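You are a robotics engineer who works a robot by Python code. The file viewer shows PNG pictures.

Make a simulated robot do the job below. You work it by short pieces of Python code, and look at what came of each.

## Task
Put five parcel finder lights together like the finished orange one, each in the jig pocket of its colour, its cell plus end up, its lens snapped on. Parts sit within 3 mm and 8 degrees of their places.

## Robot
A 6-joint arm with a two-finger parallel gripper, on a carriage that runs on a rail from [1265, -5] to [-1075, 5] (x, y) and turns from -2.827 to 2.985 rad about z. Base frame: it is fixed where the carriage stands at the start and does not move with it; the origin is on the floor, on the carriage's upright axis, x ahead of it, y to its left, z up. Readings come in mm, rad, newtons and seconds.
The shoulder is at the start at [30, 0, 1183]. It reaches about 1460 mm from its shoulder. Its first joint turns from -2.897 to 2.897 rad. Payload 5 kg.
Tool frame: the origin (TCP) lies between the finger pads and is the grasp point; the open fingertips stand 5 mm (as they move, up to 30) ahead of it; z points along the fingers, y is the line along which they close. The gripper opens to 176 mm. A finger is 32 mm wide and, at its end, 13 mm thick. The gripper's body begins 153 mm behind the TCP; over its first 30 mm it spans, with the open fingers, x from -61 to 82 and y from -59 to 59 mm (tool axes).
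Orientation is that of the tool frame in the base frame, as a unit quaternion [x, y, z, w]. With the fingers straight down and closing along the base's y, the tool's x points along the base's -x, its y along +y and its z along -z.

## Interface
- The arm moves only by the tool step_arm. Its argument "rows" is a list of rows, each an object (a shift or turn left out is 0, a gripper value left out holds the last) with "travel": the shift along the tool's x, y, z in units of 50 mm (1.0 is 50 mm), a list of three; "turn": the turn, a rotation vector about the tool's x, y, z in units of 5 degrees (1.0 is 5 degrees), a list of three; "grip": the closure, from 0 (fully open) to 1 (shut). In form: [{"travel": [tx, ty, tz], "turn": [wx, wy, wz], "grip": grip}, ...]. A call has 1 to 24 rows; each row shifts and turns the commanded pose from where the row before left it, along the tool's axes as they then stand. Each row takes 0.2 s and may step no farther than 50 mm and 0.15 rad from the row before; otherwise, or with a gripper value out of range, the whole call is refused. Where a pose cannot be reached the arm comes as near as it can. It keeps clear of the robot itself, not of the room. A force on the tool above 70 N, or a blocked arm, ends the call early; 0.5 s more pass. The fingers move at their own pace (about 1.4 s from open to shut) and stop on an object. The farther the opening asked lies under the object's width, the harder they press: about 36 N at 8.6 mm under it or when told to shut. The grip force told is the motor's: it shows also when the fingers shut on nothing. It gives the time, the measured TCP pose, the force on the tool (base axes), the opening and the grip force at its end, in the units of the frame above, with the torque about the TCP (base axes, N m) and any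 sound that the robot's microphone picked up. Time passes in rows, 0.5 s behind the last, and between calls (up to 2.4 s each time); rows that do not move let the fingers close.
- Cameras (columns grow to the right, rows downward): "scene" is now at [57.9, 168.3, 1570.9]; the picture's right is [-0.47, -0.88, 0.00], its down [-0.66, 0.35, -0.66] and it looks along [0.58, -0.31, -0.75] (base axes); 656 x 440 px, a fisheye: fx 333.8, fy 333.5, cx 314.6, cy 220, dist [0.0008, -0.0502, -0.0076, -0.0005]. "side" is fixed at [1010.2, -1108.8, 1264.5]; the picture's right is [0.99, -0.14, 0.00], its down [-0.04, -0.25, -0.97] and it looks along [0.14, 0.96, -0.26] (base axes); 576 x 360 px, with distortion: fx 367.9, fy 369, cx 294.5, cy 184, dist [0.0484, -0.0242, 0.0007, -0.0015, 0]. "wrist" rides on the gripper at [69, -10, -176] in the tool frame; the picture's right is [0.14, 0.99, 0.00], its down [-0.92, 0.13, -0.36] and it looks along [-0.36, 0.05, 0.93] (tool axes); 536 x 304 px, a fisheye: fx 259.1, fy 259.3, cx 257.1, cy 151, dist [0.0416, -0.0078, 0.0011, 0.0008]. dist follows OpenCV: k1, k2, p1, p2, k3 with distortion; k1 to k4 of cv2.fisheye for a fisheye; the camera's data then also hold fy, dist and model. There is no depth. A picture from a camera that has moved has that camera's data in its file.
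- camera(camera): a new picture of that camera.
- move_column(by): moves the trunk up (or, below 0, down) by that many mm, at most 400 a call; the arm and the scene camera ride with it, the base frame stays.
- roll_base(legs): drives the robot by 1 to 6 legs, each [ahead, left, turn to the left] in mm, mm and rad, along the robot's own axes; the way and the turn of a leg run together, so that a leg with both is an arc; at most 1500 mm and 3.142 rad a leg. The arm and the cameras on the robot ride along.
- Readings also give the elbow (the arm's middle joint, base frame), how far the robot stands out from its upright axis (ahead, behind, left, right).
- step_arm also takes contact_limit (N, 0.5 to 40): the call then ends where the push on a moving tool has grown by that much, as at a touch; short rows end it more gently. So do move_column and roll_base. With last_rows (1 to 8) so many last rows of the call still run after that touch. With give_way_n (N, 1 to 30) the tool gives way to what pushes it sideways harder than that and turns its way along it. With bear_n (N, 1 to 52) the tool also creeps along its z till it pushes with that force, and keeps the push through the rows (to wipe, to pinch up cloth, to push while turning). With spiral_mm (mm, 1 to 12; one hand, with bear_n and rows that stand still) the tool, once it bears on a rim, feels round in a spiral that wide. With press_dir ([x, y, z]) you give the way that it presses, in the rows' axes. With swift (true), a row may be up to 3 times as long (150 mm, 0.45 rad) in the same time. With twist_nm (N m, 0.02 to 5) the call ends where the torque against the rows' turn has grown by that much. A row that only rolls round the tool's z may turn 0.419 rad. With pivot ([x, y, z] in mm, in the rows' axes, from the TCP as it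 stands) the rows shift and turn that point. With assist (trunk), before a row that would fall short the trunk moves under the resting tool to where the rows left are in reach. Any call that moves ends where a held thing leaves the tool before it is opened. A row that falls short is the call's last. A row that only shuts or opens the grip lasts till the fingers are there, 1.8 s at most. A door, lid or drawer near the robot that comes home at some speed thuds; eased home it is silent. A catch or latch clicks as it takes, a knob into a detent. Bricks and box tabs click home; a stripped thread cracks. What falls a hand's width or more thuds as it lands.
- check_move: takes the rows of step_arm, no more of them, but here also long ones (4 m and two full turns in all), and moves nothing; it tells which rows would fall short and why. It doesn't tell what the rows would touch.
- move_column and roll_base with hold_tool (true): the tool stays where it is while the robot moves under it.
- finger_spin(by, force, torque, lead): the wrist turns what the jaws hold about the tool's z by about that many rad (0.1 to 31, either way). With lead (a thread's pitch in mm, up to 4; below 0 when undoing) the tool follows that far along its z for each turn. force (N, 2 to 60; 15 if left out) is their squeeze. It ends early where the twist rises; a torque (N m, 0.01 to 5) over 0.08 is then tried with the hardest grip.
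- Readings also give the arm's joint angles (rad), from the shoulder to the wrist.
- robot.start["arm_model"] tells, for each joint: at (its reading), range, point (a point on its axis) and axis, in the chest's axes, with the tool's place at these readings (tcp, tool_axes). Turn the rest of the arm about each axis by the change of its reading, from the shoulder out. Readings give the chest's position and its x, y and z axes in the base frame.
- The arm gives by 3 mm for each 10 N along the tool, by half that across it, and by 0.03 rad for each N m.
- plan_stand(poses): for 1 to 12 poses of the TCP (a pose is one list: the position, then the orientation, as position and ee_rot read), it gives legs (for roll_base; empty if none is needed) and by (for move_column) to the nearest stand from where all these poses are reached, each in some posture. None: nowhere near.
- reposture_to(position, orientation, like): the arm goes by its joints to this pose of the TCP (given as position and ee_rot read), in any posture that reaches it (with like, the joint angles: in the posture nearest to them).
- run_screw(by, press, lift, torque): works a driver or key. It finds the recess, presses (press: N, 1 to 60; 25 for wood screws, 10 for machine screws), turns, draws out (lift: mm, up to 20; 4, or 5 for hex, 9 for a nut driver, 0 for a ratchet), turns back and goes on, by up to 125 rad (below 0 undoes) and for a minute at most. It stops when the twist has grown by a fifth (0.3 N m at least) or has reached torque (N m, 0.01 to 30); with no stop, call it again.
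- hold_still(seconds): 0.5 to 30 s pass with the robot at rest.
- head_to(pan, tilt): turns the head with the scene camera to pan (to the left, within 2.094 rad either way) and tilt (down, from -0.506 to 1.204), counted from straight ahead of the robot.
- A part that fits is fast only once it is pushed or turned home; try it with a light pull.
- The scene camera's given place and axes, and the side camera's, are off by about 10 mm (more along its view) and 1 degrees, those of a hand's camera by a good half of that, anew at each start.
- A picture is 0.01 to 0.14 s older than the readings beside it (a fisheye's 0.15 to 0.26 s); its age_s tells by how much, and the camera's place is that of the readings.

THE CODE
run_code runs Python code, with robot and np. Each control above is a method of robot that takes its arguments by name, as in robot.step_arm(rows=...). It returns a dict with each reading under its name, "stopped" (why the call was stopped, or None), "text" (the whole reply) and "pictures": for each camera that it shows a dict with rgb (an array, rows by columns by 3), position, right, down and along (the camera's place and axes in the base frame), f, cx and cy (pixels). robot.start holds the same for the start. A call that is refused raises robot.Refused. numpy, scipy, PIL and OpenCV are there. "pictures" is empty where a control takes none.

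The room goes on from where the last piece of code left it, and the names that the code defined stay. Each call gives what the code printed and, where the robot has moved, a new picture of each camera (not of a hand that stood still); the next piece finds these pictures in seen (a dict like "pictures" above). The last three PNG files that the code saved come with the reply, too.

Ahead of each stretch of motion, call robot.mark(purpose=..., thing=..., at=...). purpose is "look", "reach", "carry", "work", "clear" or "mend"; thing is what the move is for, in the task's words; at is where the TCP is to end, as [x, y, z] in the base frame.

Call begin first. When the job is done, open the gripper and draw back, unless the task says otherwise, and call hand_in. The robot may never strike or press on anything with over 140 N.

Request:
begin()

```text
The code runs in /workdir/runs/start0.
time: 0.0
position: [666.6, -358.5, 1035.7]
ee_rot: [0.0, 1.0, 0.0, -0.001]
wrist_force: [0.2, 0.0, -0.3]
moment: [0.0, 0.01, 0.0]
grip_width: 176.1
grip_force: 0.2
joint angles: [0.513, 0.581, 0.0, 1.864, 0.0, 0.696, -0.513]
elbow: [374.4, -193.0, 1700.2]
trunk travel left (down, up): [-150.0, 200.0]
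robot x, y, heading: [-0.7, -3.2, -0.002]
stands out: [1495.0, 1306.0, 348.0, 478.0]
chest position: [0.6, -0.3, 1182.4]
chest axes: [[1.0, 0.0, 0.0], [0.0, 1.0, 0.0], [0.0, 0.0, 1.0]]
head pan, tilt: [-0.492, 0.845]
at 0 s; pictures: scene, wrist, side
```

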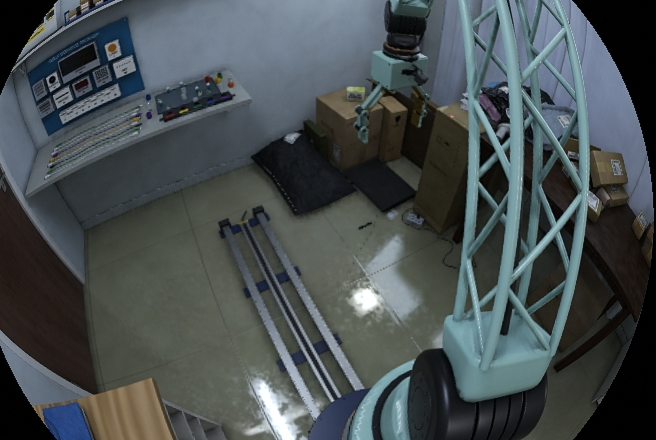

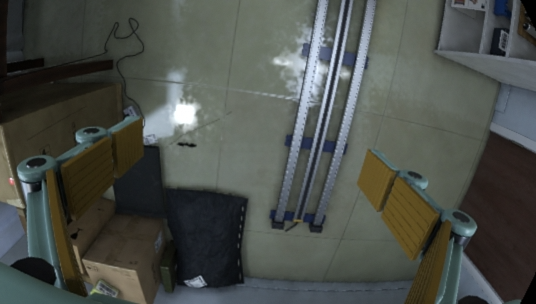

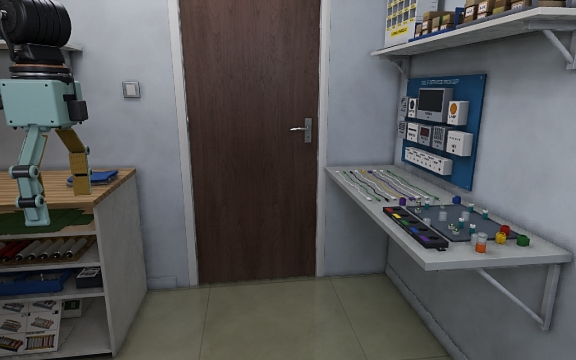

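```python
import numpy as np, cv2, json
from PIL import Image
s=robot.start
for k,v in s.items():
    if k not in('pictures',): print(k, v)
for k,p in s['pictures'].items():
    print(k,{a:(b if a!='rgb' else b.shape) for a,b in p.items()})
def crop(img,box,sc,name):
    im=Image.fromarray(img).crop(box); im=im.resize((int(im.width*sc),int(im.height*sc)),Image.LANCZOS); im.save(name)
crop(s['pictures']['side']['rgb'],(370,170,570,290),6,'a.png')
crop(s['pictures']['scene']['rgb'],(120,50,270,150),7,'b.png')
print([m for m in dir(robot) if not m.startswith('_')])
```

```text
stopped None
text time: 0.0
position: [666.6, -358.5, 1035.7]
ee_rot: [0.0, 1.0, 0.0, -0.001]
wrist_force: [0.2, 0.0, -0.3]
moment: [0.0, 0.01, 0.0]
grip_width: 176.1
grip_force: 0.2
joint angles: [0.513, 0.581, 0.0, 1.864, 0.0, 0.696, -0.513]
elbow: [374.4, -193.0, 1700.2]
trunk travel left (down, up): [-150.0, 200.0]
robot x, y, heading: [-0.7, -3.2, -0.002]
stands out: [1495.0, 1306.0, 348.0, 478.0]
chest position: [0.6, -0.3, 1182.4]
chest axes: [[1.0, 0.0, 0.0], [0.0, 1.0, 0.0], [0.0, 0.0, 1.0]]
head pan, tilt: [-0.492, 0.845]
time 0.0
position [666.6, -358.5, 1035.7]
ee_rot [0.0, 1.0, 0.0, -0.001]
wrist_force [0.2, 0.0, -0.3]
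moment [0.0, 0.01, 0.0]
grip_width 176.1
grip_force 0.2
joint angles [0.513, 0.581, 0.0, 1.864, 0.0, 0.696, -0.513]
elbow [374.4, -193.0, 1700.2]
trunk travel left (down, up) [-150.0, 200.0]
robot x, y, heading [-0.7, -3.2, -0.002]
stands out [1495.0, 1306.0, 348.0, 478.0]
chest position [0.6, -0.3, 1182.4]
chest axes [[1.0, 0.0, 0.0], [0.0, 1.0, 0.0], [0.0, 0.0, 1.0]]
head pan, tilt [-0.492, 0.845]
arm_model {'at': [0.51278, 0.58102, 0.0, 1.86454, -0.00017, 0.69586, -0.51278], 'range': [[-2.86234, 2.86234], [-1.46608, 2.05949], [0.0, 0.0], [0.03491, 2.56563], [-2.86234, 2.86234], [-2.00713, 2.00713], [-3.00197, 3.00197]], 'point': [[30.0, 0.0, -178.0], [30.0, 0.0, 0.0], [123.2, -52.5, 162.9], [373.5, -193.4, 518.3], [487.7, -257.7, 431.6], [666.4, -358.3, 186.1], [666.4, -358.3, 116.1]], 'axis': [[0.0, 0.0, -1.0], [0.4906, 0.8714, 0.0], [0.0, 0.0, 0.0], [0.4906, 0.8714, 0.0], [0.5586, -0.3145, -0.7675], [0.4905, 0.8714, -0.0001], [0.0, -0.0001, -1.0]], 'slides': [False, False, False, False, False, False, False], 'tcp': [666.4, -358.3, -146.9], 'tool_axes': [[-1.0, -0.0001, 0.0], [-0.0001, 1.0, -0.0001], [0.0, -0.0001, -1.0]]}
scene {'position': array([  57.9,  168.3, 1570.9]), 'right': array([-0.4721, -0.8816,  0.    ]), 'down': array([-0.6596,  0.3532, -0.6634]), 'along': array([ 0.5849, -0.3132, -0.7482]), 'f': 333.8, 'cx': 314.6, 'cy': 220.0, 'fy': 333.5, 'dist': array([ 0.0008, -0.0502, -0.0076, -0.0005]), 'model': 'fisheye', 'age_s': 0.207, 'rgb': (440, 656, 3)}
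wrist {'position': array([ 597. , -367.9, 1211.7]), 'right': array([-1.385e-01,  9.904e-01, -4.000e-04]), 'down': array([0.9229, 0.1291, 0.3628]), 'along': array([ 0.3593,  0.0498, -0.9318]), 'f': 259.1, 'cx': 257.1, 'cy': 151.0, 'fy': 259.3, 'dist': array([ 0.0416, -0.0078,  0.0011,  0.0008]), 'model': 'fisheye', 'age_s': 0.171, 'rgb': (304, 536, 3)}
side {'position': array([ 1010.2, -1108.8,  1264.5]), 'right': array([ 0.9896, -0.1436,  0.    ]), 'down': array([-0.0369, -0.254 , -0.9665]), 'along': array([ 0.1388,  0.9565, -0.2567]), 'f': 367.9, 'cx': 294.5, 'cy': 184.0, 'fy': 369.0, 'dist': array([ 0.0484, -0.0242,  0.0007, -0.0015,  0.    ]), 'model': 'radial', 'age_s': 0.041, 'rgb': (360, 576, 3)}
['Refused', 'start']
at 0 s; pictures: a.png, b.png
```

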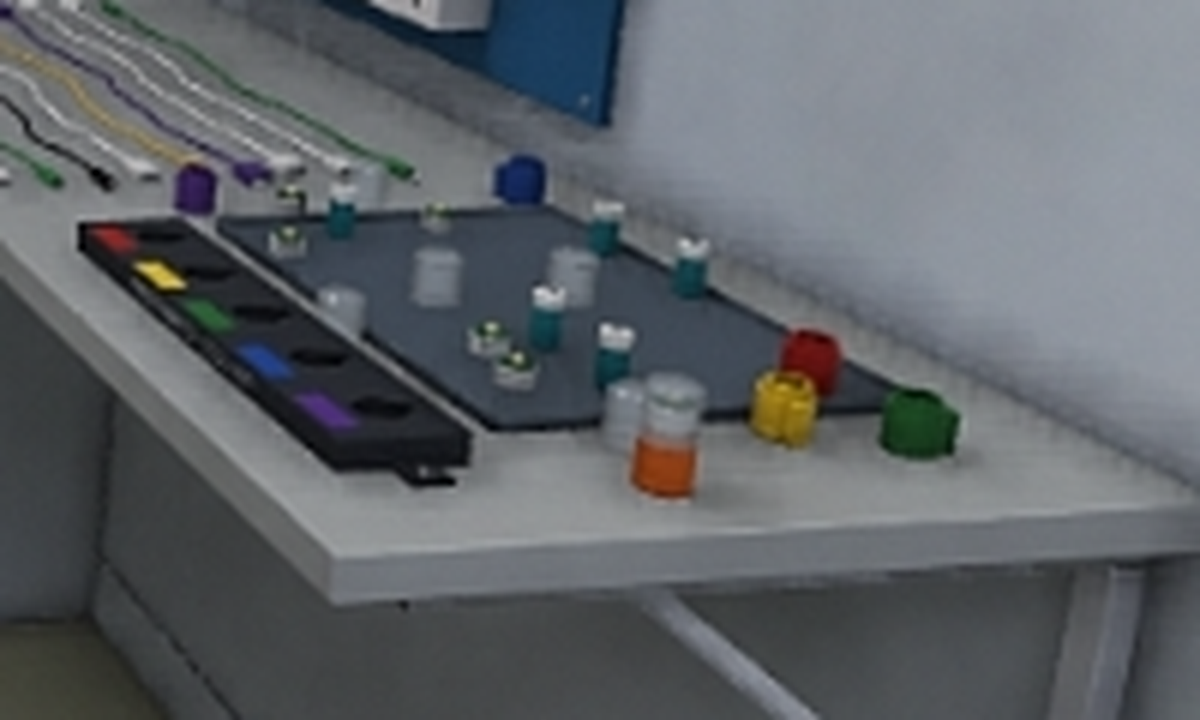

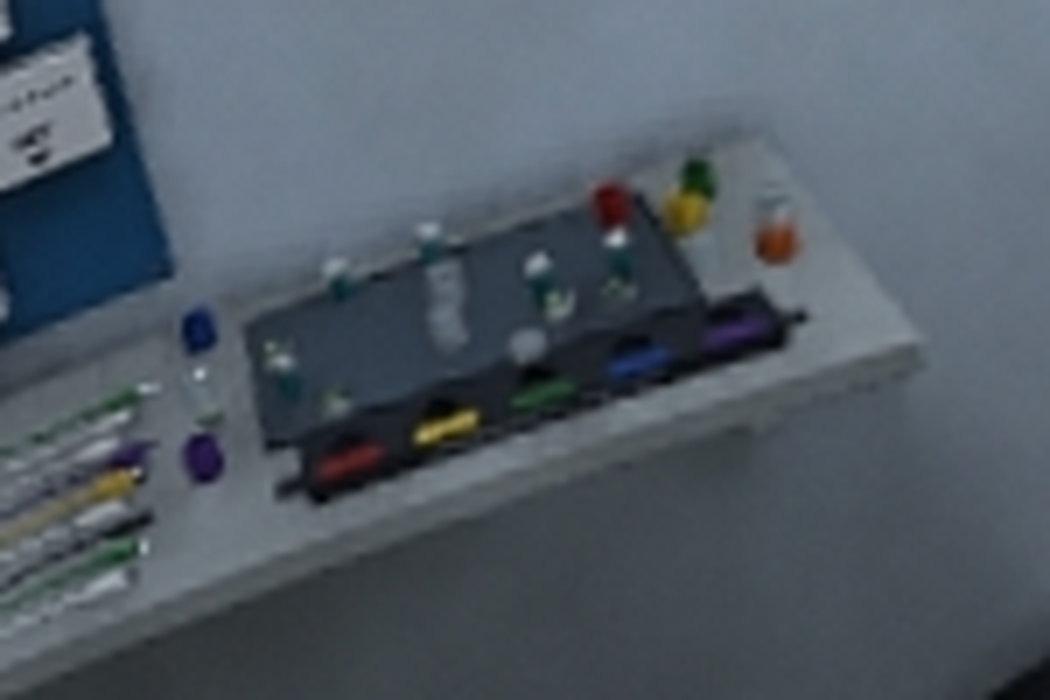

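```python
from scipy.spatial.transform import Rotation as Rot
def K(p): return np.array([[p['f'],0,p['cx']],[0,p.get('fy',p['f']),p['cy']],[0,0,1.]])
def Rc(p):
    M=np.array([p['right'],p['down'],p['along']],float).T
    u,_,vt=np.linalg.svd(M); return u@vt
def undist(p,uv):
    uv=np.array(uv,float).reshape(-1,1,2)
    if p['model']=='fisheye': return cv2.fisheye.undistortPoints(uv,K(p),np.array(p['dist'],float)).reshape(-1,2)
    return cv2.undistortPoints(uv,K(p),np.array(p['dist'],float)).reshape(-1,2)
def ray(p,uv):
    n=undist(p,uv)[0]; d=Rc(p)@np.array([n[0],n[1],1]); return np.array(p['position'],float),d/np.linalg.norm(d)
def proj(p,X):
    X=np.array(X,float).reshape(-1,3); c=(X-np.array(p['position']))@Rc(p)
    if p['model']=='fisheye':
        r=np.hypot(c[:,0],c[:,1]); th=np.arctan2(r,c[:,2]); k=p['dist']
        td=th*(1+k[0]*th**2+k[1]*th**4+k[2]*th**6+k[3]*th**8); s_=td/np.maximum(r,1e-9)
        return np.c_[p['cx']+p['f']*c[:,0]*s_,p['cy']+p['fy']*c[:,1]*s_]
    return cv2.projectPoints(c,np.zeros(3),np.zeros(3),K(p),np.array(p['dist'],float))[0].reshape(-1,2)
def tri(obs):
    A=np.zeros((3,3));b=np.zeros(3);rs=[ray(p,uv) for p,uv in obs]
    for o,d in rs:
        M=np.eye(3)-np.outer(d,d);A+=M;b+=M@o
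    X=np.linalg.solve(A,b)
    return X,[round(float(np.linalg.norm(np.cross(X-o,d))),1) for o,d in rs]
def onz(p,uv,z):
    o,d=ray(p,uv); return o+d*(z-o[2])/d[2]
np.set_printoptions(precision=1,suppress=True,linewidth=160)
sc=s['pictures']['scene'];sd=s['pictures']['side']
A=lambda x,y:(370+x/6-.5,170+y/6-.5)
B=lambda x,y:(120+x/7-.5,50+y/7-.5)
for n,a,b in [('orange',(665,465),(775,243)),('red',(810,360),(610,205)),('yellow',(785,405),(685,212)),('green',(915,425),(697,180)),('blue',(522,180),(198,330)),('purple',(196,190),(203,458)),('lr',(112,238),(350,462)),('lp',(325,410),(735,330)),('corner',(332,560),(922,340))]:
    print(n,*tri([(sd,A(*a)),(sc,B(*b))]))
```

```text
orange [1689.8 -202.4  822.6] [10.7, 10.7]
red [1837.8 -104.7  830.5] [11.5, 11.5]
yellow [1786.3 -155.1  828.2] [10.6, 10.6]
green [1839.6 -179.5  827.8] [13.6, 13.6]
blue [1887.2  244.   819.8] [10.6, 10.6]
purple [1657.5  257.3  815.7] [7.8, 7.8]
lr [1555.3  153.4  821. ] [7.8, 7.8]
lp [1551.5 -133.1  828. ] [9.3, 9.3]
corner [1495.2 -252.8  808.6] [8.4, 8.4]
at 0 s; pictures: none, as the robot has not moved
```

```python
crop(sd['rgb'],(350,0,576,220),4,'a.png')
crop(sc['rgb'],(0,0,270,200),4,'b.png')
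print(tri([(sd,A(1195,508)),(sc,B(757,132))]))
print(tri([(sd,A(605,125)),(sc,B(172,275))]))
```

```text
(array([1926.2, -254.7,  817.6]), [17.8, 17.8])
(array([1951.1,  255.8,  852.4]), [9.7, 9.7])
at 0 s; pictures: a.png, b.png
```

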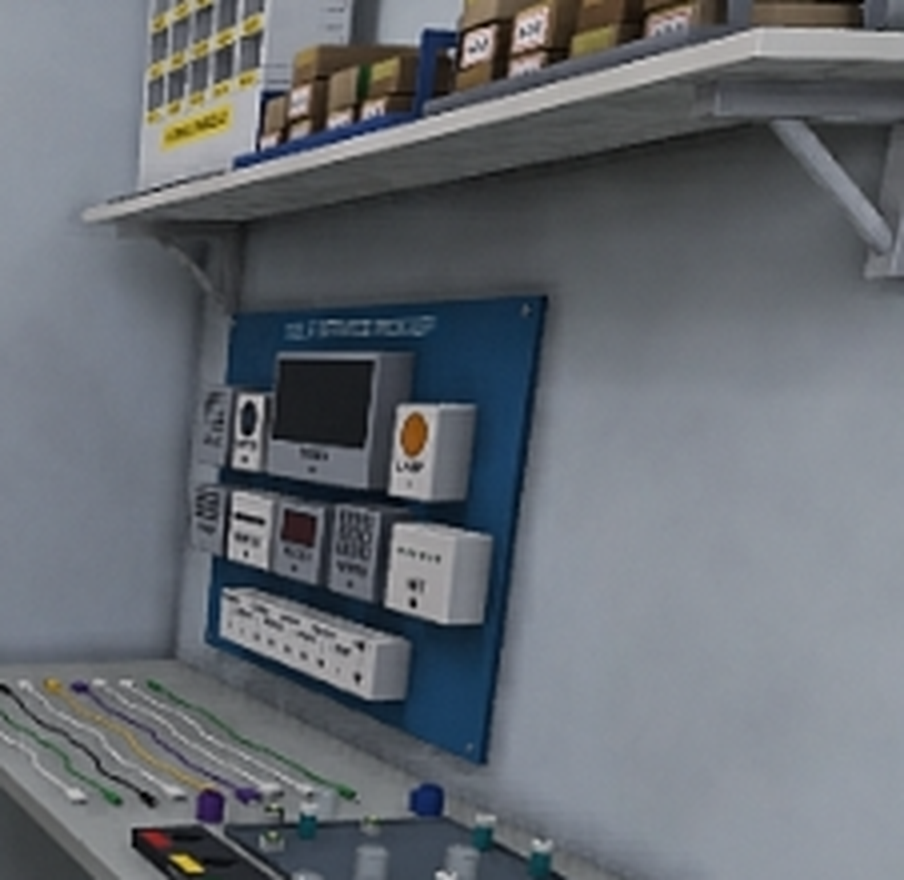

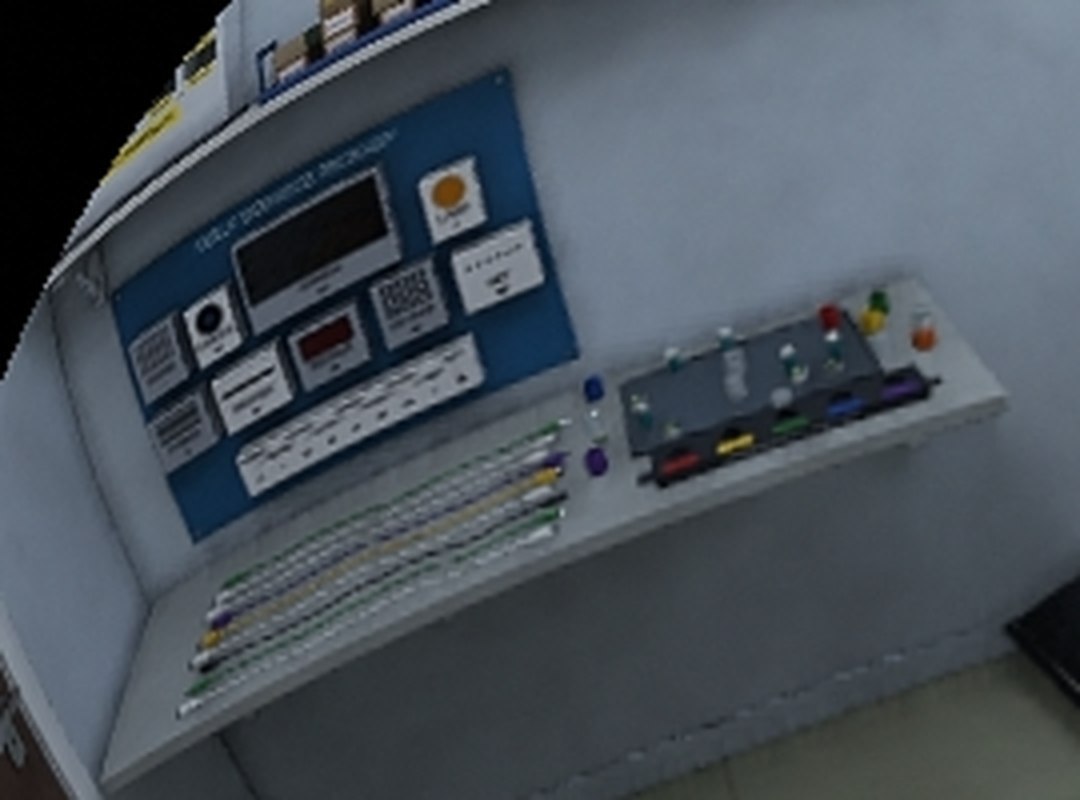

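```python
def onx(p,uv,x):
    o,d=ray(p,uv); return o+d*(x-o[0])/d[0]
def ony(p,uv,y):
    o,d=ray(p,uv); return o+d*(y-o[1])/d[1]
S=lambda x,y:(350+x/4-.5,y/4-.5)
for n,q in [('brk bottom',(880,275)),('brk top',(890,125)),('under far',(240,222)),('under near',(760,125)),('panel TR',(547,297)),('panel BR',(485,762))]:
    print(n,onx(sd,S(*q),1945))
for y in(-260,-200,-150,-100): print(ony(sd,S(755,58),y))
C=lambda x,y:(x/4-.5,y/4-.5)
print(tri([(sd,S(85,215)),(sc,C(50,285))]))
print(tri([(sd,S(547,297)),(sc,C(506,68))]))
print(tri([(sd,S(447,625)),(sc,C(541,277))]),tri([(sd,S(447,537)),(sc,C(527,222))]))
```

```text
brk bottom [1945.  -118.8 1308.6]
brk top [1945.  -103.8 1409.4]
under far [1945.   928.7 1424.8]
under near [1945.    16.9 1425.4]
panel TR [1945.   247.7 1305.4]
panel BR [1945.   248.9  846.6]
[1704.8 -260.  1421.6]
[1753.9 -200.  1432.7]
[1794.9 -150.  1442. ]
[1835.8 -100.  1451.2]
(array([1740.2,  973.6, 1440.7]), [4.6, 4.6])
(array([1963.4,  269.8, 1321.2]), [15.4, 15.4])
(array([1907.5,  276.8, 1001.7]), [16.3, 16.3]) (array([1896.4,  277.7, 1092.1]), [16.7, 16.7])
at 0 s; pictures: none, as the robot has not moved
```

```python
robot.mark(purpose="reach",thing="parcel finder light parts on the shelf",at=[1536,-360,1036])
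r=robot.roll_base(legs=[[870,0,0]])
print(r['text'])
```

```text
time: 4.7
position: [1544.4, -366.3, 1035.5]
ee_rot: [0.004, 1.0, 0.0, -0.002]
wrist_force: [-0.8, -0.7, -0.2]
moment: [0.0, 0.11, -0.01]
grip_width: 176.1
grip_force: 0.1
joint angles: [0.511, 0.583, 0.0, 1.862, -0.002, 0.7, -0.51]
elbow: [1251.4, -200.1, 1699.0]
trunk travel left (down, up): [-150.0, 200.0]
robot x, y, heading: [877.2, -0.9, -0.004]
stands out: [740.0, 2184.0, 348.0, 478.0]
chest position: [878.5, -3.7, 1184.3]
chest axes: [[1.0, -0.005, -0.0005], [0.005, 1.0, 0.0], [0.0005, 0.0, 1.0]]
head pan, tilt: [-0.492, 0.846]
at 5 s; pictures: scene, wrist, side
```

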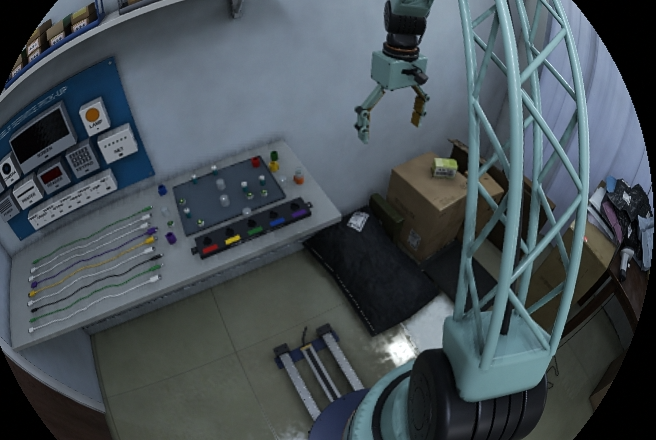

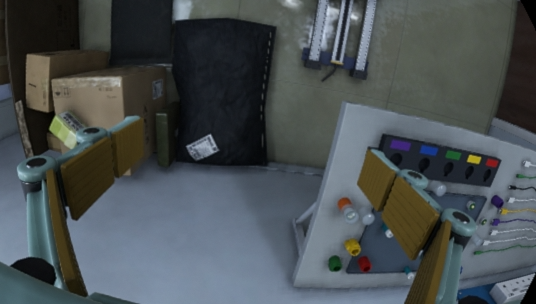

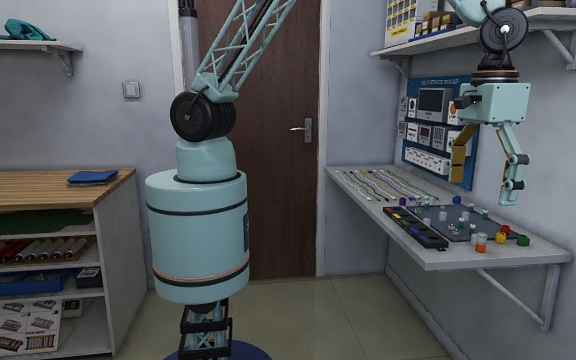

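```python
def grab(cam,n=6):
    ims=[]
    for i in range(n):
        p=robot.camera(camera=cam)['pictures'][cam]; ims.append(p['rgb'].astype(np.float32))
    p=dict(p); p['rgb']=np.clip(np.mean(ims,0)+.5,0,255).astype(np.uint8); p['f32']=np.mean(ims,0); return p
def gam(img,g=0.7): return (255*(img/255.)**g).astype(np.uint8)
sc1=grab('scene'); w1=grab('wrist'); sd1=grab('side')
crop(gam(sc1['rgb']),(145,130,335,270),7,'a.png')
crop(gam(w1['rgb']),(300,110,536,304),5.5,'b.png')
crop(gam(sd1['rgb']),(380,185,540,265),8,'c.png')
for p in(sc1,w1): print({a:b for a,b in p.items() if a not in('rgb','f32')})
```

```text
{'position': array([ 938.3,  164.2, 1570.9]), 'right': array([-0.5, -0.9,  0. ]), 'down': array([-0.7,  0.4, -0.7]), 'along': array([ 0.6, -0.3, -0.7]), 'f': 333.8, 'cx': 314.6, 'cy': 220.0, 'fy': 333.5, 'dist': array([ 0. , -0.1, -0. , -0. ]), 'model': 'fisheye', 'age_s': 0.183}
{'position': array([1474.3, -374.2, 1211.7]), 'right': array([-0.1,  1. , -0. ]), 'down': array([0.9, 0.1, 0.4]), 'along': array([ 0.4,  0. , -0.9]), 'f': 259.1, 'cx': 257.1, 'cy': 151.0, 'fy': 259.3, 'dist': array([ 0., -0.,  0.,  0.]), 'model': 'fisheye', 'age_s': 0.181}
at 5 s; pictures: a.png, b.png, c.png
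```

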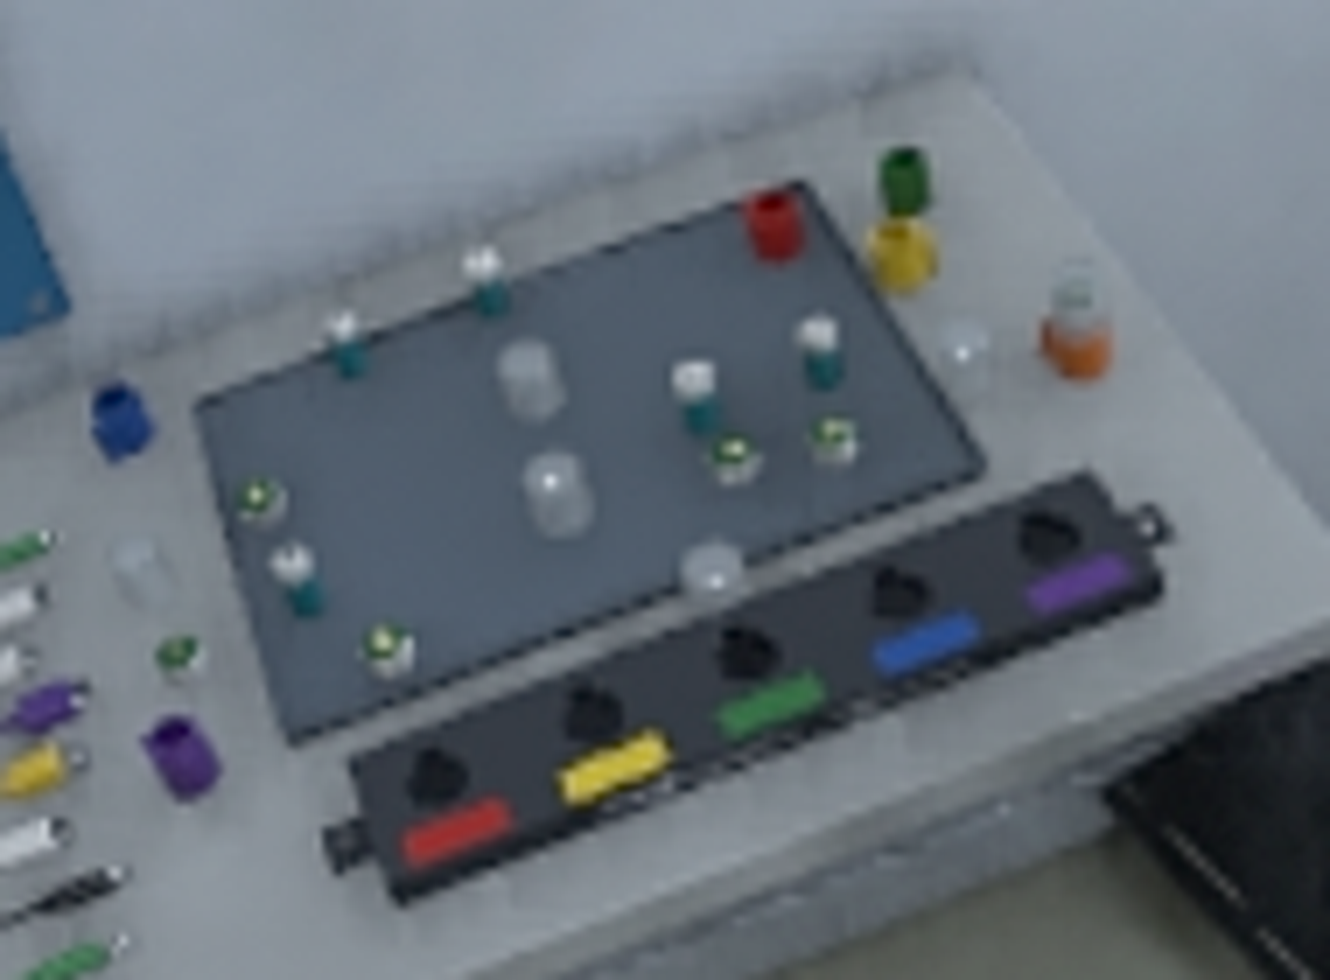

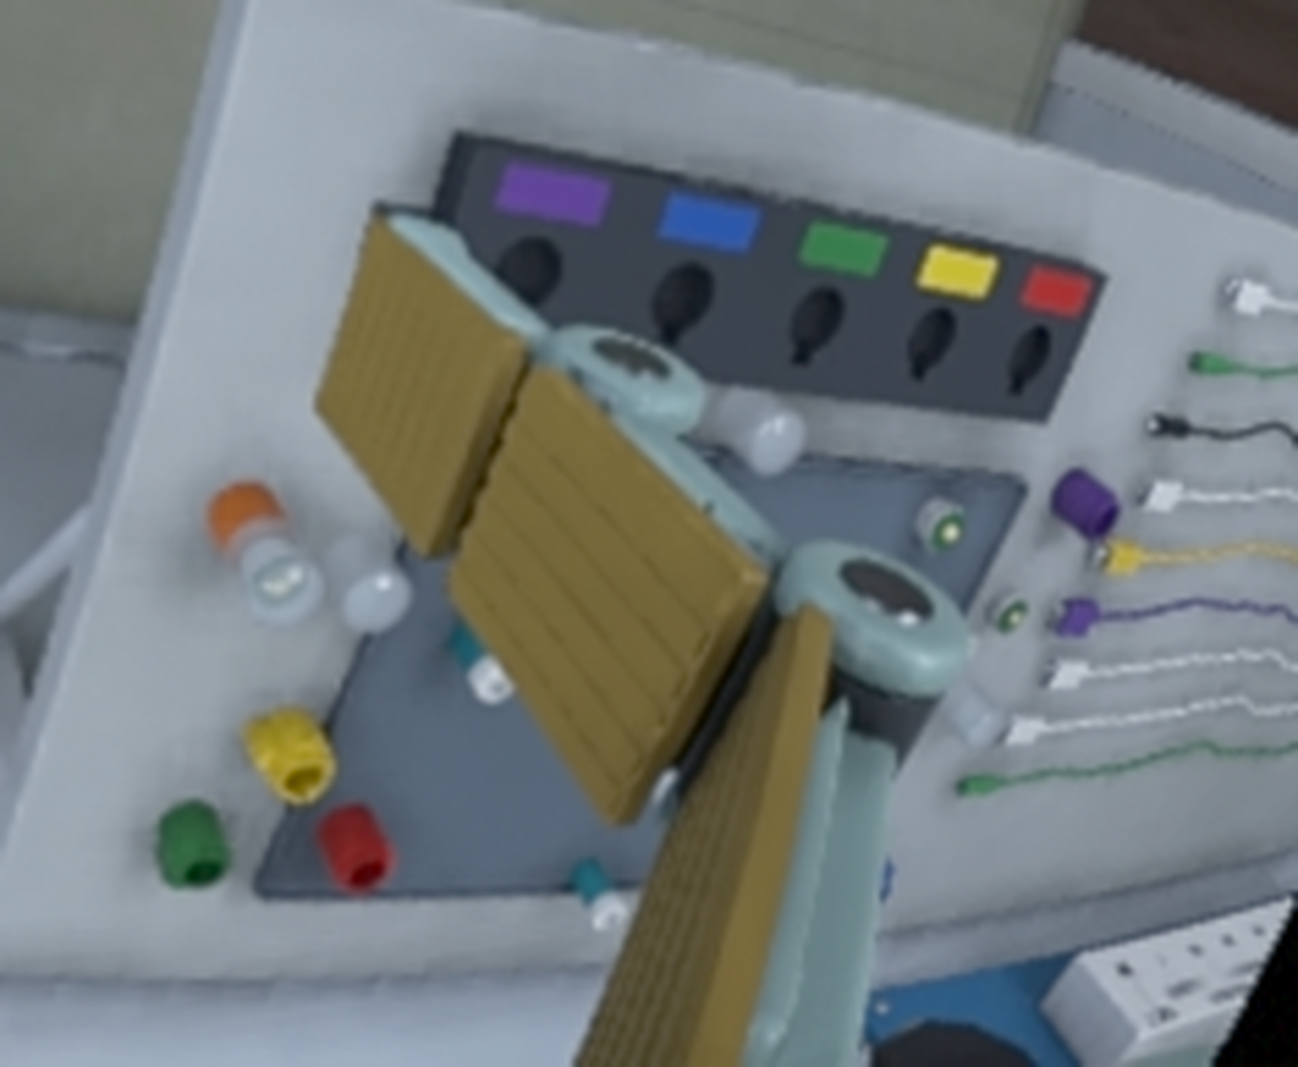

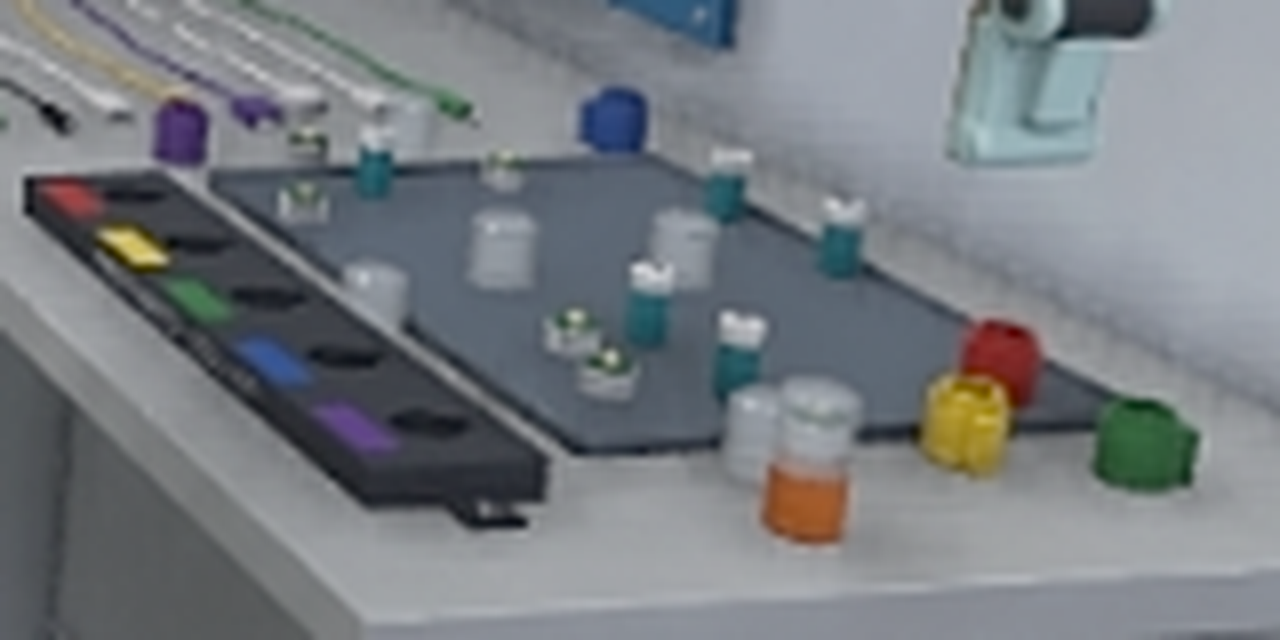

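```python
crop(gam(sc1['rgb']),(0,0,300,220),4,'a.png')
crop(gam(sd1['rgb']),(400,0,576,220),5,'b.png')
crop(gam(sc1['rgb']),(330,0,470,160),6,'c.png')
```

```text
at 5 s; pictures: a.png, b.png, c.png
```

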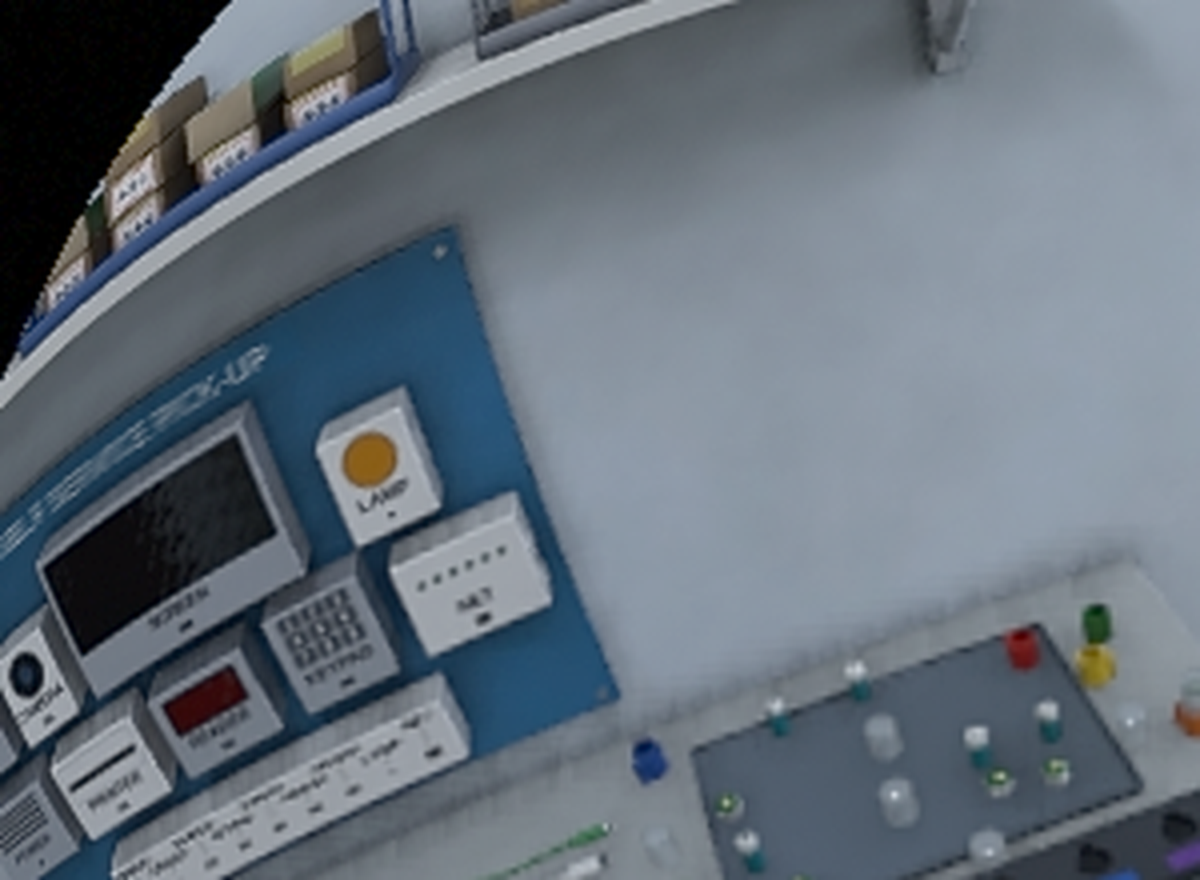

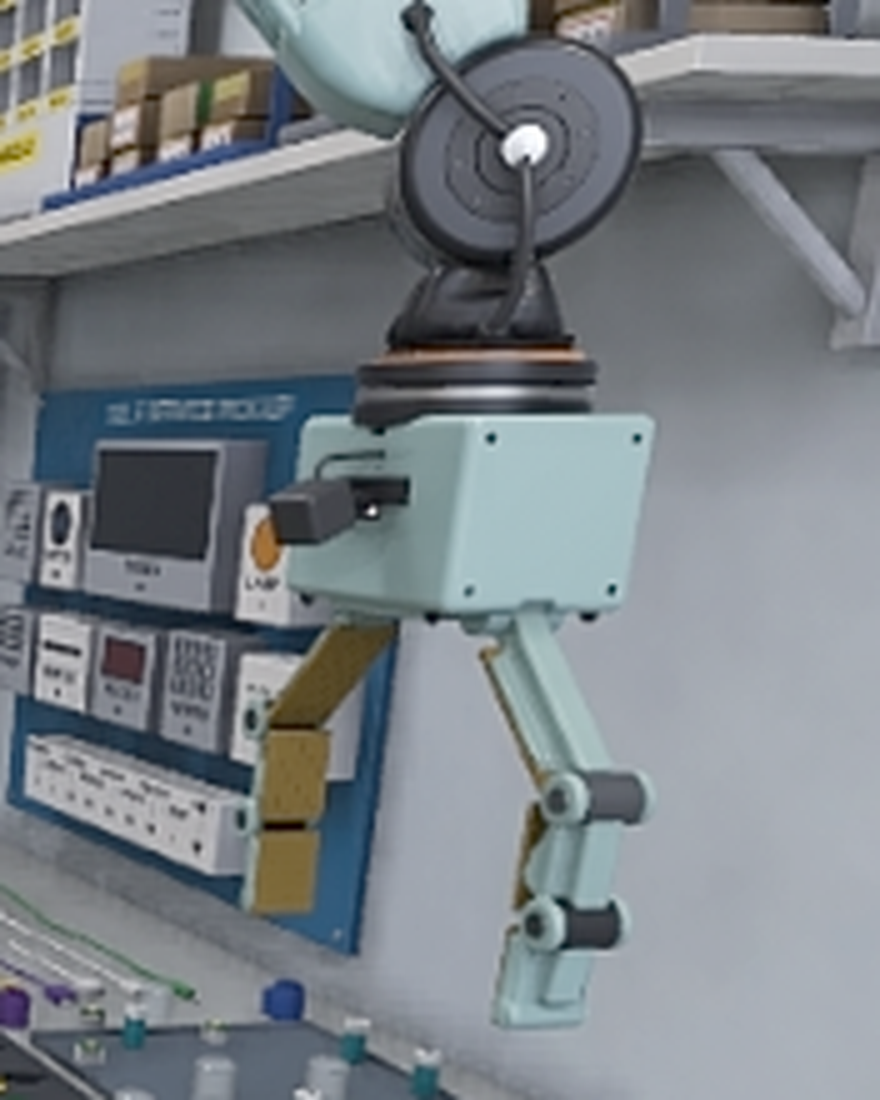

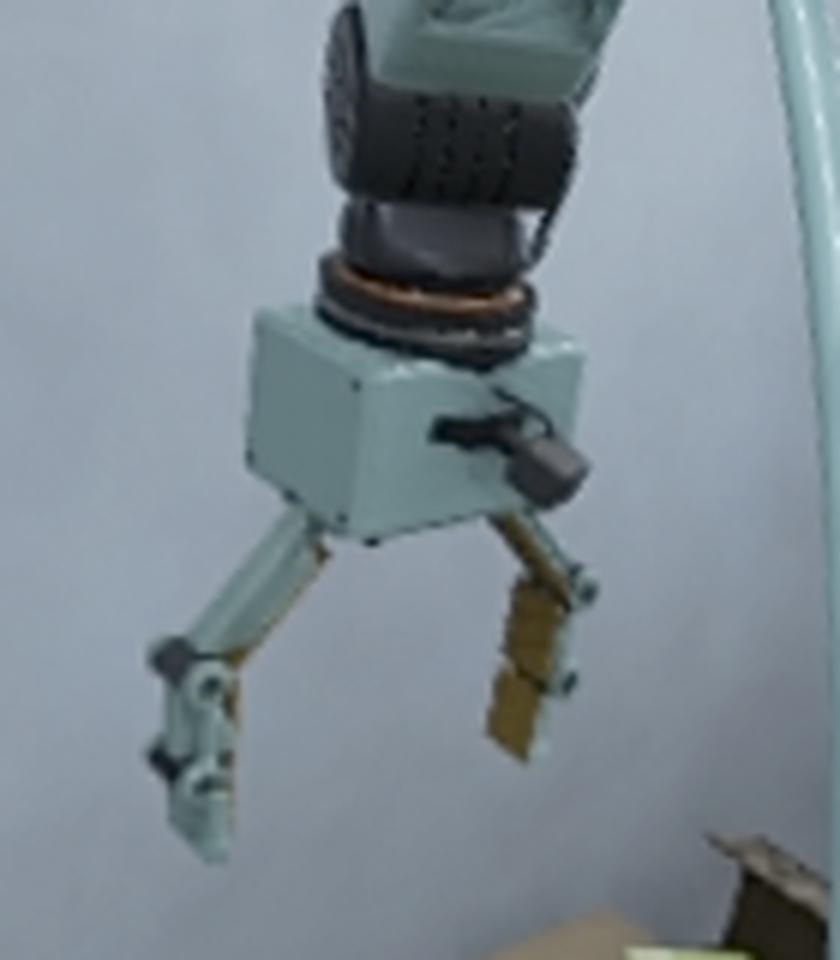

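```python
def xz_line(pa,ua,pb,ub):
    o1,d1=ray(pa,ua);o2,d2=ray(pb,ub)
    t=np.linalg.solve(np.array([[d1[0],-d2[0]],[d1[2],-d2[2]]]),(o2-o1)[[0,2]]); return o1+t[0]*d1,o2+t[1]*d2
for ua in [(400,130),(650,25),(100,315)]:
    for ub in [(755,58),(420,143)]:
        print(xz_line(sc1,C(*ua),sd,S(*ub)))
print('bracket',tri([(sc1,C(945,72)),(sd,S(880,275))]))
print('NET',tri([(sc1,C(550,603)),(sd,S(447,625))]),tri([(sc1,C(528,522)),(sd,S(447,537))]))
print('panel',tri([(sc1,C(618,695)),(sd,S(485,762))]),tri([(sc,C(578,356)),(sc1,C(618,695))]))
am=s['arm_model']
def fk(q,chest=(878.5,-3.7,1184.3)):
    T=np.eye(4);pts=[]
    for i in range(7):
        p=np.array(am['point'][i]);a=np.array(am['axis'][i])
        pts.append((T@np.r_[p,1])[:3]+chest)
        if np.linalg.norm(a)<.1: continue
        R=Rot.from_rotvec(a/np.linalg.norm(a)*(q[i]-am['at'][i])).as_matrix();M=np.eye(4);M[:3,:3]=R;M[:3,3]=p-R@p;T=T@M
    return (T@np.r_[am['tcp'],1])[:3]+chest,T[:3,:3]@np.array(am['tool_axes']).T,np.array(pts)
from scipy.optimize import least_squares
def ik(P,R,chest,q0=None):
    q0=np.array(am['at']) if q0 is None else np.array(q0)
    def f(x):
        q=np.r_[x[:2],0,x[2:]];p,r,_=fk(q,chest);return np.r_[p-P,200*Rot.from_matrix(r@R.T).as_rotvec()]
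    o=least_squares(f,np.r_[q0[:2],q0[3:]]);x=o.x;return np.r_[x[:2],0,x[2:]],np.abs(o.fun).max()
def Rdown(yaw_deg=0): return Rot.from_euler('z',yaw_deg,degrees=True).as_matrix()@np.diag([-1.,1,-1])
for ch in[(878.5,-3.7,1184.3),(878.5,-3.7,1040)]:
  for P in[(1870,240,860),(1870,240,930),(1840,0,940),(1750,0,950),(1600,0,1000),(1570,0,860)]:
    q,e=ik(np.array(P),Rdown(),ch);pts=fk(q,ch)[2]
    print(ch[2],P,np.round(q,2).tolist(),round(e,1),'elbow',pts[3],'fa',pts[4],'wr',pts[5])
```

```text
(array([1825.3,  282.8, 1448.8]), array([1825.3, -112.8, 1448.8]))
(array([1834.9,  284. , 1447.5]), array([1834.9,  309. , 1447.5]))
(array([1846.4,  109.1, 1453.6]), array([1846.4,  -87. , 1453.6]))
(array([1856.5,  108.5, 1452.3]), array([1856.5,  346.2, 1452.3]))
(array([1813.9,  532.8, 1446.3]), array([1813.9, -126.7, 1446.3]))
(array([1823.3,  536.7, 1444.9]), array([1823.3,  289. , 1444.9]))
bracket (array([1956.3, -112.5, 1323.7]), [15.1, 15.1])
NET (array([1918.8,  290.7,  992.5]), [11.3, 11.3]) (array([1899.9,  281.8, 1083.2]), [9.2, 9.2])
panel (array([1965.6,  268.9,  848.3]), [10.2, 10.2]) (array([1964. ,  261.7,  860.7]), [5.1, 5.1])
1184.3 (1870, 240, 860) [-0.25, 1.08, 0.0, 1.16, -0.0, 0.9, 0.25] 0.0 elbow [1485.1  142.4 1449.3] fa [1626.7  178.3 1391.3] wr [1870.  240. 1193.]
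1184.3 (1870, 240, 930) [-0.25, 1.02, 0.0, 1.14, -0.0, 0.98, 0.25] 0.0 elbow [1467.   137.8 1487.7] fa [1612.5  174.7 1441.2] wr [1870.  240. 1263.]
1184.3 (1840, 0, 940) [-0.0, 0.92, 0.0, 1.36, -0.0, 0.87, 0.0] 0.0 elbow [1452.1   -1.6 1542.9] fa [1596.    -1.  1479.8] wr [1840.   -0. 1273.]
1184.3 (1750, 0, 950) [-0.0, 0.8, 0.0, 1.62, -0.0, 0.72, 0.0] 0.0 elbow [1404.8   -1.5 1605.8] fa [1538.2   -1.  1522.8] wr [1750.   -0. 1283.]
1184.3 (1600, 0, 1000) [-0.01, 0.58, 0.0, 1.98, -0.0, 0.58, 0.01] 0.0 elbow [1304.1   -1.6 1701.5] fa [1424.4   -1.  1600.4] wr [1600.   -0. 1333.]
1184.3 (1570, 0, 860) [-0.01, 0.75, 0.0, 2.08, -0.0, 0.31, 0.01] 0.0 elbow [1385.2   -1.1 1627.9] fa [1473.5   -0.6 1498. ] wr [1570.   -0. 1193.]
1040 (1870, 240, 860) [-0.25, 0.96, 0.0, 1.11, -0.0, 1.07, 0.25] 0.0 elbow [1448.3  133.1 1377.6] fa [1597.4  170.9 1345.4] wr [1870.  240. 1193.]
1040 (1870, 240, 930) [-0.25, 0.91, 0.0, 1.06, -0.0, 1.17, 0.25] 0.0 elbow [1432.5  129.1 1403.1] fa [1584.   167.5 1386.5] wr [1870.  240. 1263.]
1040 (1840, 0, 940) [-0.0, 0.8, 0.0, 1.27, -0.0, 1.07, 0.0] 0.0 elbow [1406.    -1.7 1460.1] fa [1559.7   -1.1 1427. ] wr [1840.   -0. 1273.]
1040 (1750, 0, 950) [-0.0, 0.66, 0.0, 1.54, -0.0, 0.94, 0.0] 0.0 elbow [1343.7   -1.8 1524.4] fa [1491.8   -1.2 1471.8] wr [1750.   -0. 1283.]
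1040 (1600, 0, 1000) [-0.01, 0.43, 0.0, 1.87, -0.0, 0.84, 0.01] 0.0 elbow [1218.9   -2.1 1612.4] fa [1361.2   -1.3 1545.9] wr [1600.   -0. 1333.]
1040 (1570, 0, 860) [-0.01, 0.55, 0.0, 2.04, -0.0, 0.55, 0.01] 0.0 elbow [1285.9   -1.6 1570.7] fa [1402.9   -1.  1465.8] wr [1570.   -0. 1193.]
at 5 s; pictures: none, as the robot has not moved
```

```python
from scipy.spatial.transform import Slerp
from scipy.interpolate import CubicSpline, PchipInterpolator
ST={'r':r,'g':0.0}
def pose(r=None):
    r=ST['r'] if r is None else r
    return np.array(r['position'],float),Rot.from_quat(r['ee_rot']).as_matrix()
def yawof(R): return np.degrees(np.arctan2(-R[1,0],-R[0,0]))
def mkrows(P0,R0,poses,grips=None):
    rows=[];P,R=P0,R0
    for i,(Pn,Rn) in enumerate(poses):
        row={'travel':(R.T@(Pn-P)/50).tolist(),'turn':(Rot.from_matrix(R.T@Rn).as_rotvec()/np.radians(5)).tolist()}
        if grips is not None and grips[i] is not None: row['grip']=float(np.clip(grips[i],0,1))
        rows.append(row);P,R=Pn,Rn
    return rows
def brief(r):
    P,R=pose(r);t=np.degrees(R[:2,2])
    print('t',r['time'],'P',P,'yaw %.2f'%yawof(R),'lean(%.2f,%.2f)'%tuple(t),'F',r['wrist_force'],'M',r['moment'],'w',r['grip_width'],'gf',r['grip_force'],'stop:',r['stopped'])
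    ex=[l for l in r['text'].split('\n') if not any(l.startswith(k) for k in('time','position','ee_rot','wrist_force','moment','grip_','joint','elbow','trunk travel','robot x','stands','chest','head pan'))]
    if ex: print('   ',ex)
def step(rows,**kw):
    r=robot.step_arm(rows=rows,**kw);ST['r']=r;brief(r);return r
robot.mark(purpose="reach",thing="housings at the right end of the shelf",at=[1690,-110,965])
r=robot.move_column(by=-145,hold_tool=True);ST['r']=r;print(r['text'])
P0,R0=pose();P1=np.array([1690,-110,965.]);R1=Rdown(0)
n=9;u=np.arange(1,n+1)/n;u=0.5*u+0.5*(3*u**2-2*u**3)
sl=Slerp([0,1],Rot.from_matrix([R0,R1]))
r=step(mkrows(P0,R0,[(P0+(P1-P0)*a,sl(a).as_matrix()) for a in u]))
print(r['text'])
w2=grab('wrist',8);w2['tcp']=pose()
crop(gam(w2['rgb']),(0,0,536,304),2.5,'a.png')
```

```text
time: 7.5
position: [1541.9, -365.9, 1037.0]
ee_rot: [0.003, 1.0, 0.0, 0.0]
wrist_force: [0.2, -0.5, -0.1]
moment: [0.0, -0.03, 0.04]
grip_width: 176.1
grip_force: 0.1
joint angles: [0.513, 0.447, 0.0, 1.74, 0.0, 0.955, -0.513]
elbow: [1185.3, -164.4, 1604.5]
trunk travel left (down, up): [-5.0, 345.0]
robot x, y, heading: [876.7, -4.4, -0.004]
stands out: [736.0, 2183.0, 348.0, 478.0]
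chest position: [877.7, -5.1, 1039.6]
chest axes: [[1.0, -0.005, 0.0001], [0.005, 1.0, -0.0001], [-0.0001, 0.0001, 1.0]]
head pan, tilt: [-0.492, 0.845]
t 9.8 P [1694.1 -108.3  963.8] yaw 0.11 lean(-0.34,-0.00) F [-0.2, -1.0, -0.1] M [0.0, 0.04, -0.01] w 176.1 gf 0.0 stop: None
time: 9.8
position: [1694.1, -108.3, 963.8]
ee_rot: [-0.001, 1.0, 0.0, -0.003]
wrist_force: [-0.2, -1.0, -0.1]
moment: [0.0, 0.04, -0.01]
grip_width: 176.1
grip_force: 0.0
joint angles: [0.127, 0.586, 0.0, 1.656, 0.0, 0.904, -0.134]
elbow: [1300.5, -58.8, 1554.9]
joints allow a turn about the tool's z of: [3.142, -2.793]
trunk travel left (down, up): [-5.0, 345.0]
robot x, y, heading: [876.7, -4.4, -0.004]
stands out: [878.0, 2183.0, 348.0, 247.0]
chest position: [877.8, -5.1, 1039.6]
chest axes: [[1.0, -0.0051, 0.0], [0.0051, 1.0, 0.0], [0.0, 0.0, 1.0]]
head pan, tilt: [-0.492, 0.845]
at 10 s; pictures: scene, wrist, side, a.png
```

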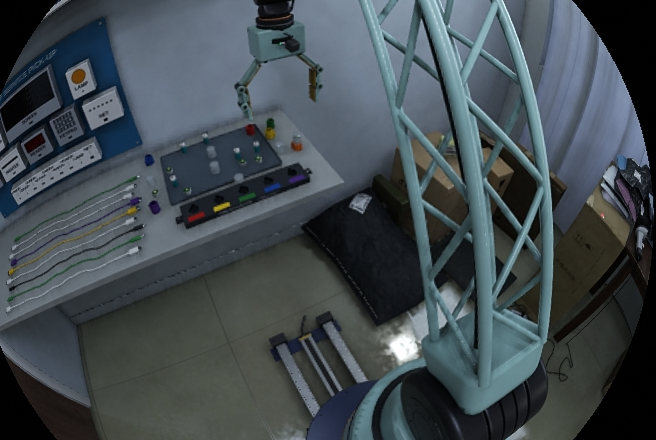

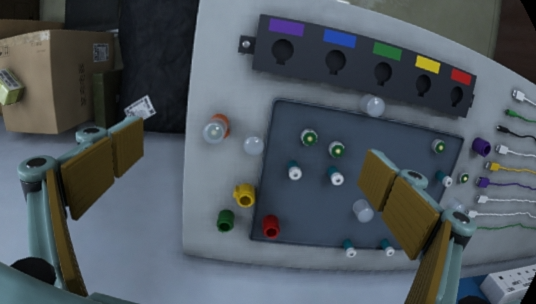

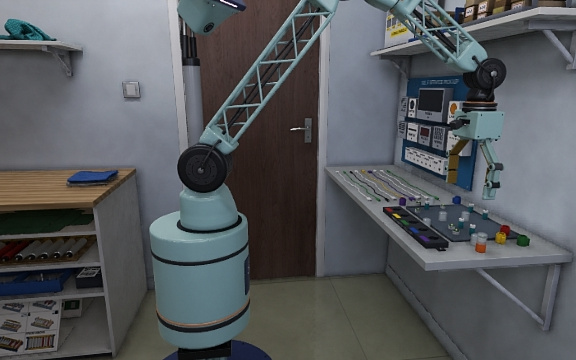

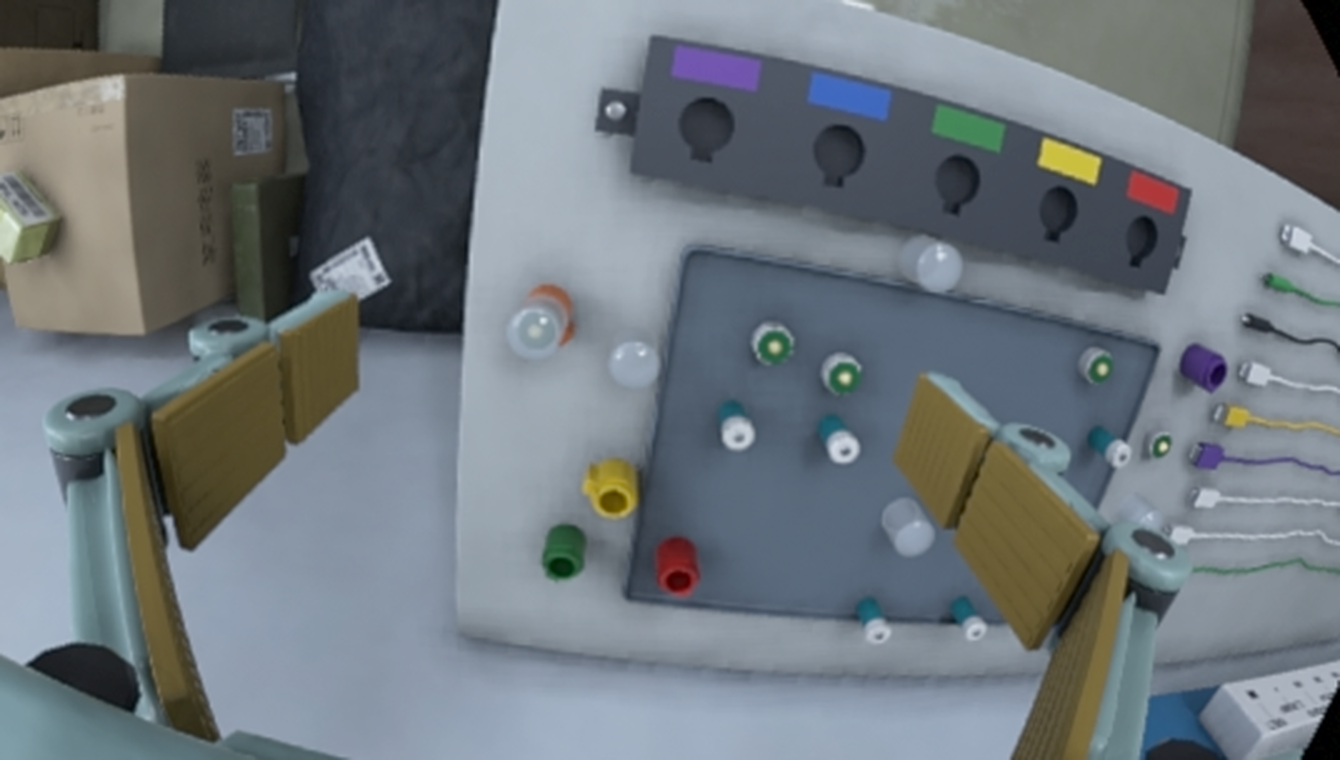

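```python
sc2=grab('scene',8);sd2=grab('side',8)
crop(gam(w2['rgb']),(195,105,355,245),8,'a.png')
crop(gam(w2['rgb']),(235,5,490,125),5.3,'b.png')
crop(gam(sc2['rgb']),(135,105,325,235),7,'c.png')
print(robot.hold_still.__doc__)
```

```text
None
at 10 s; pictures: a.png, b.png, c.png
```

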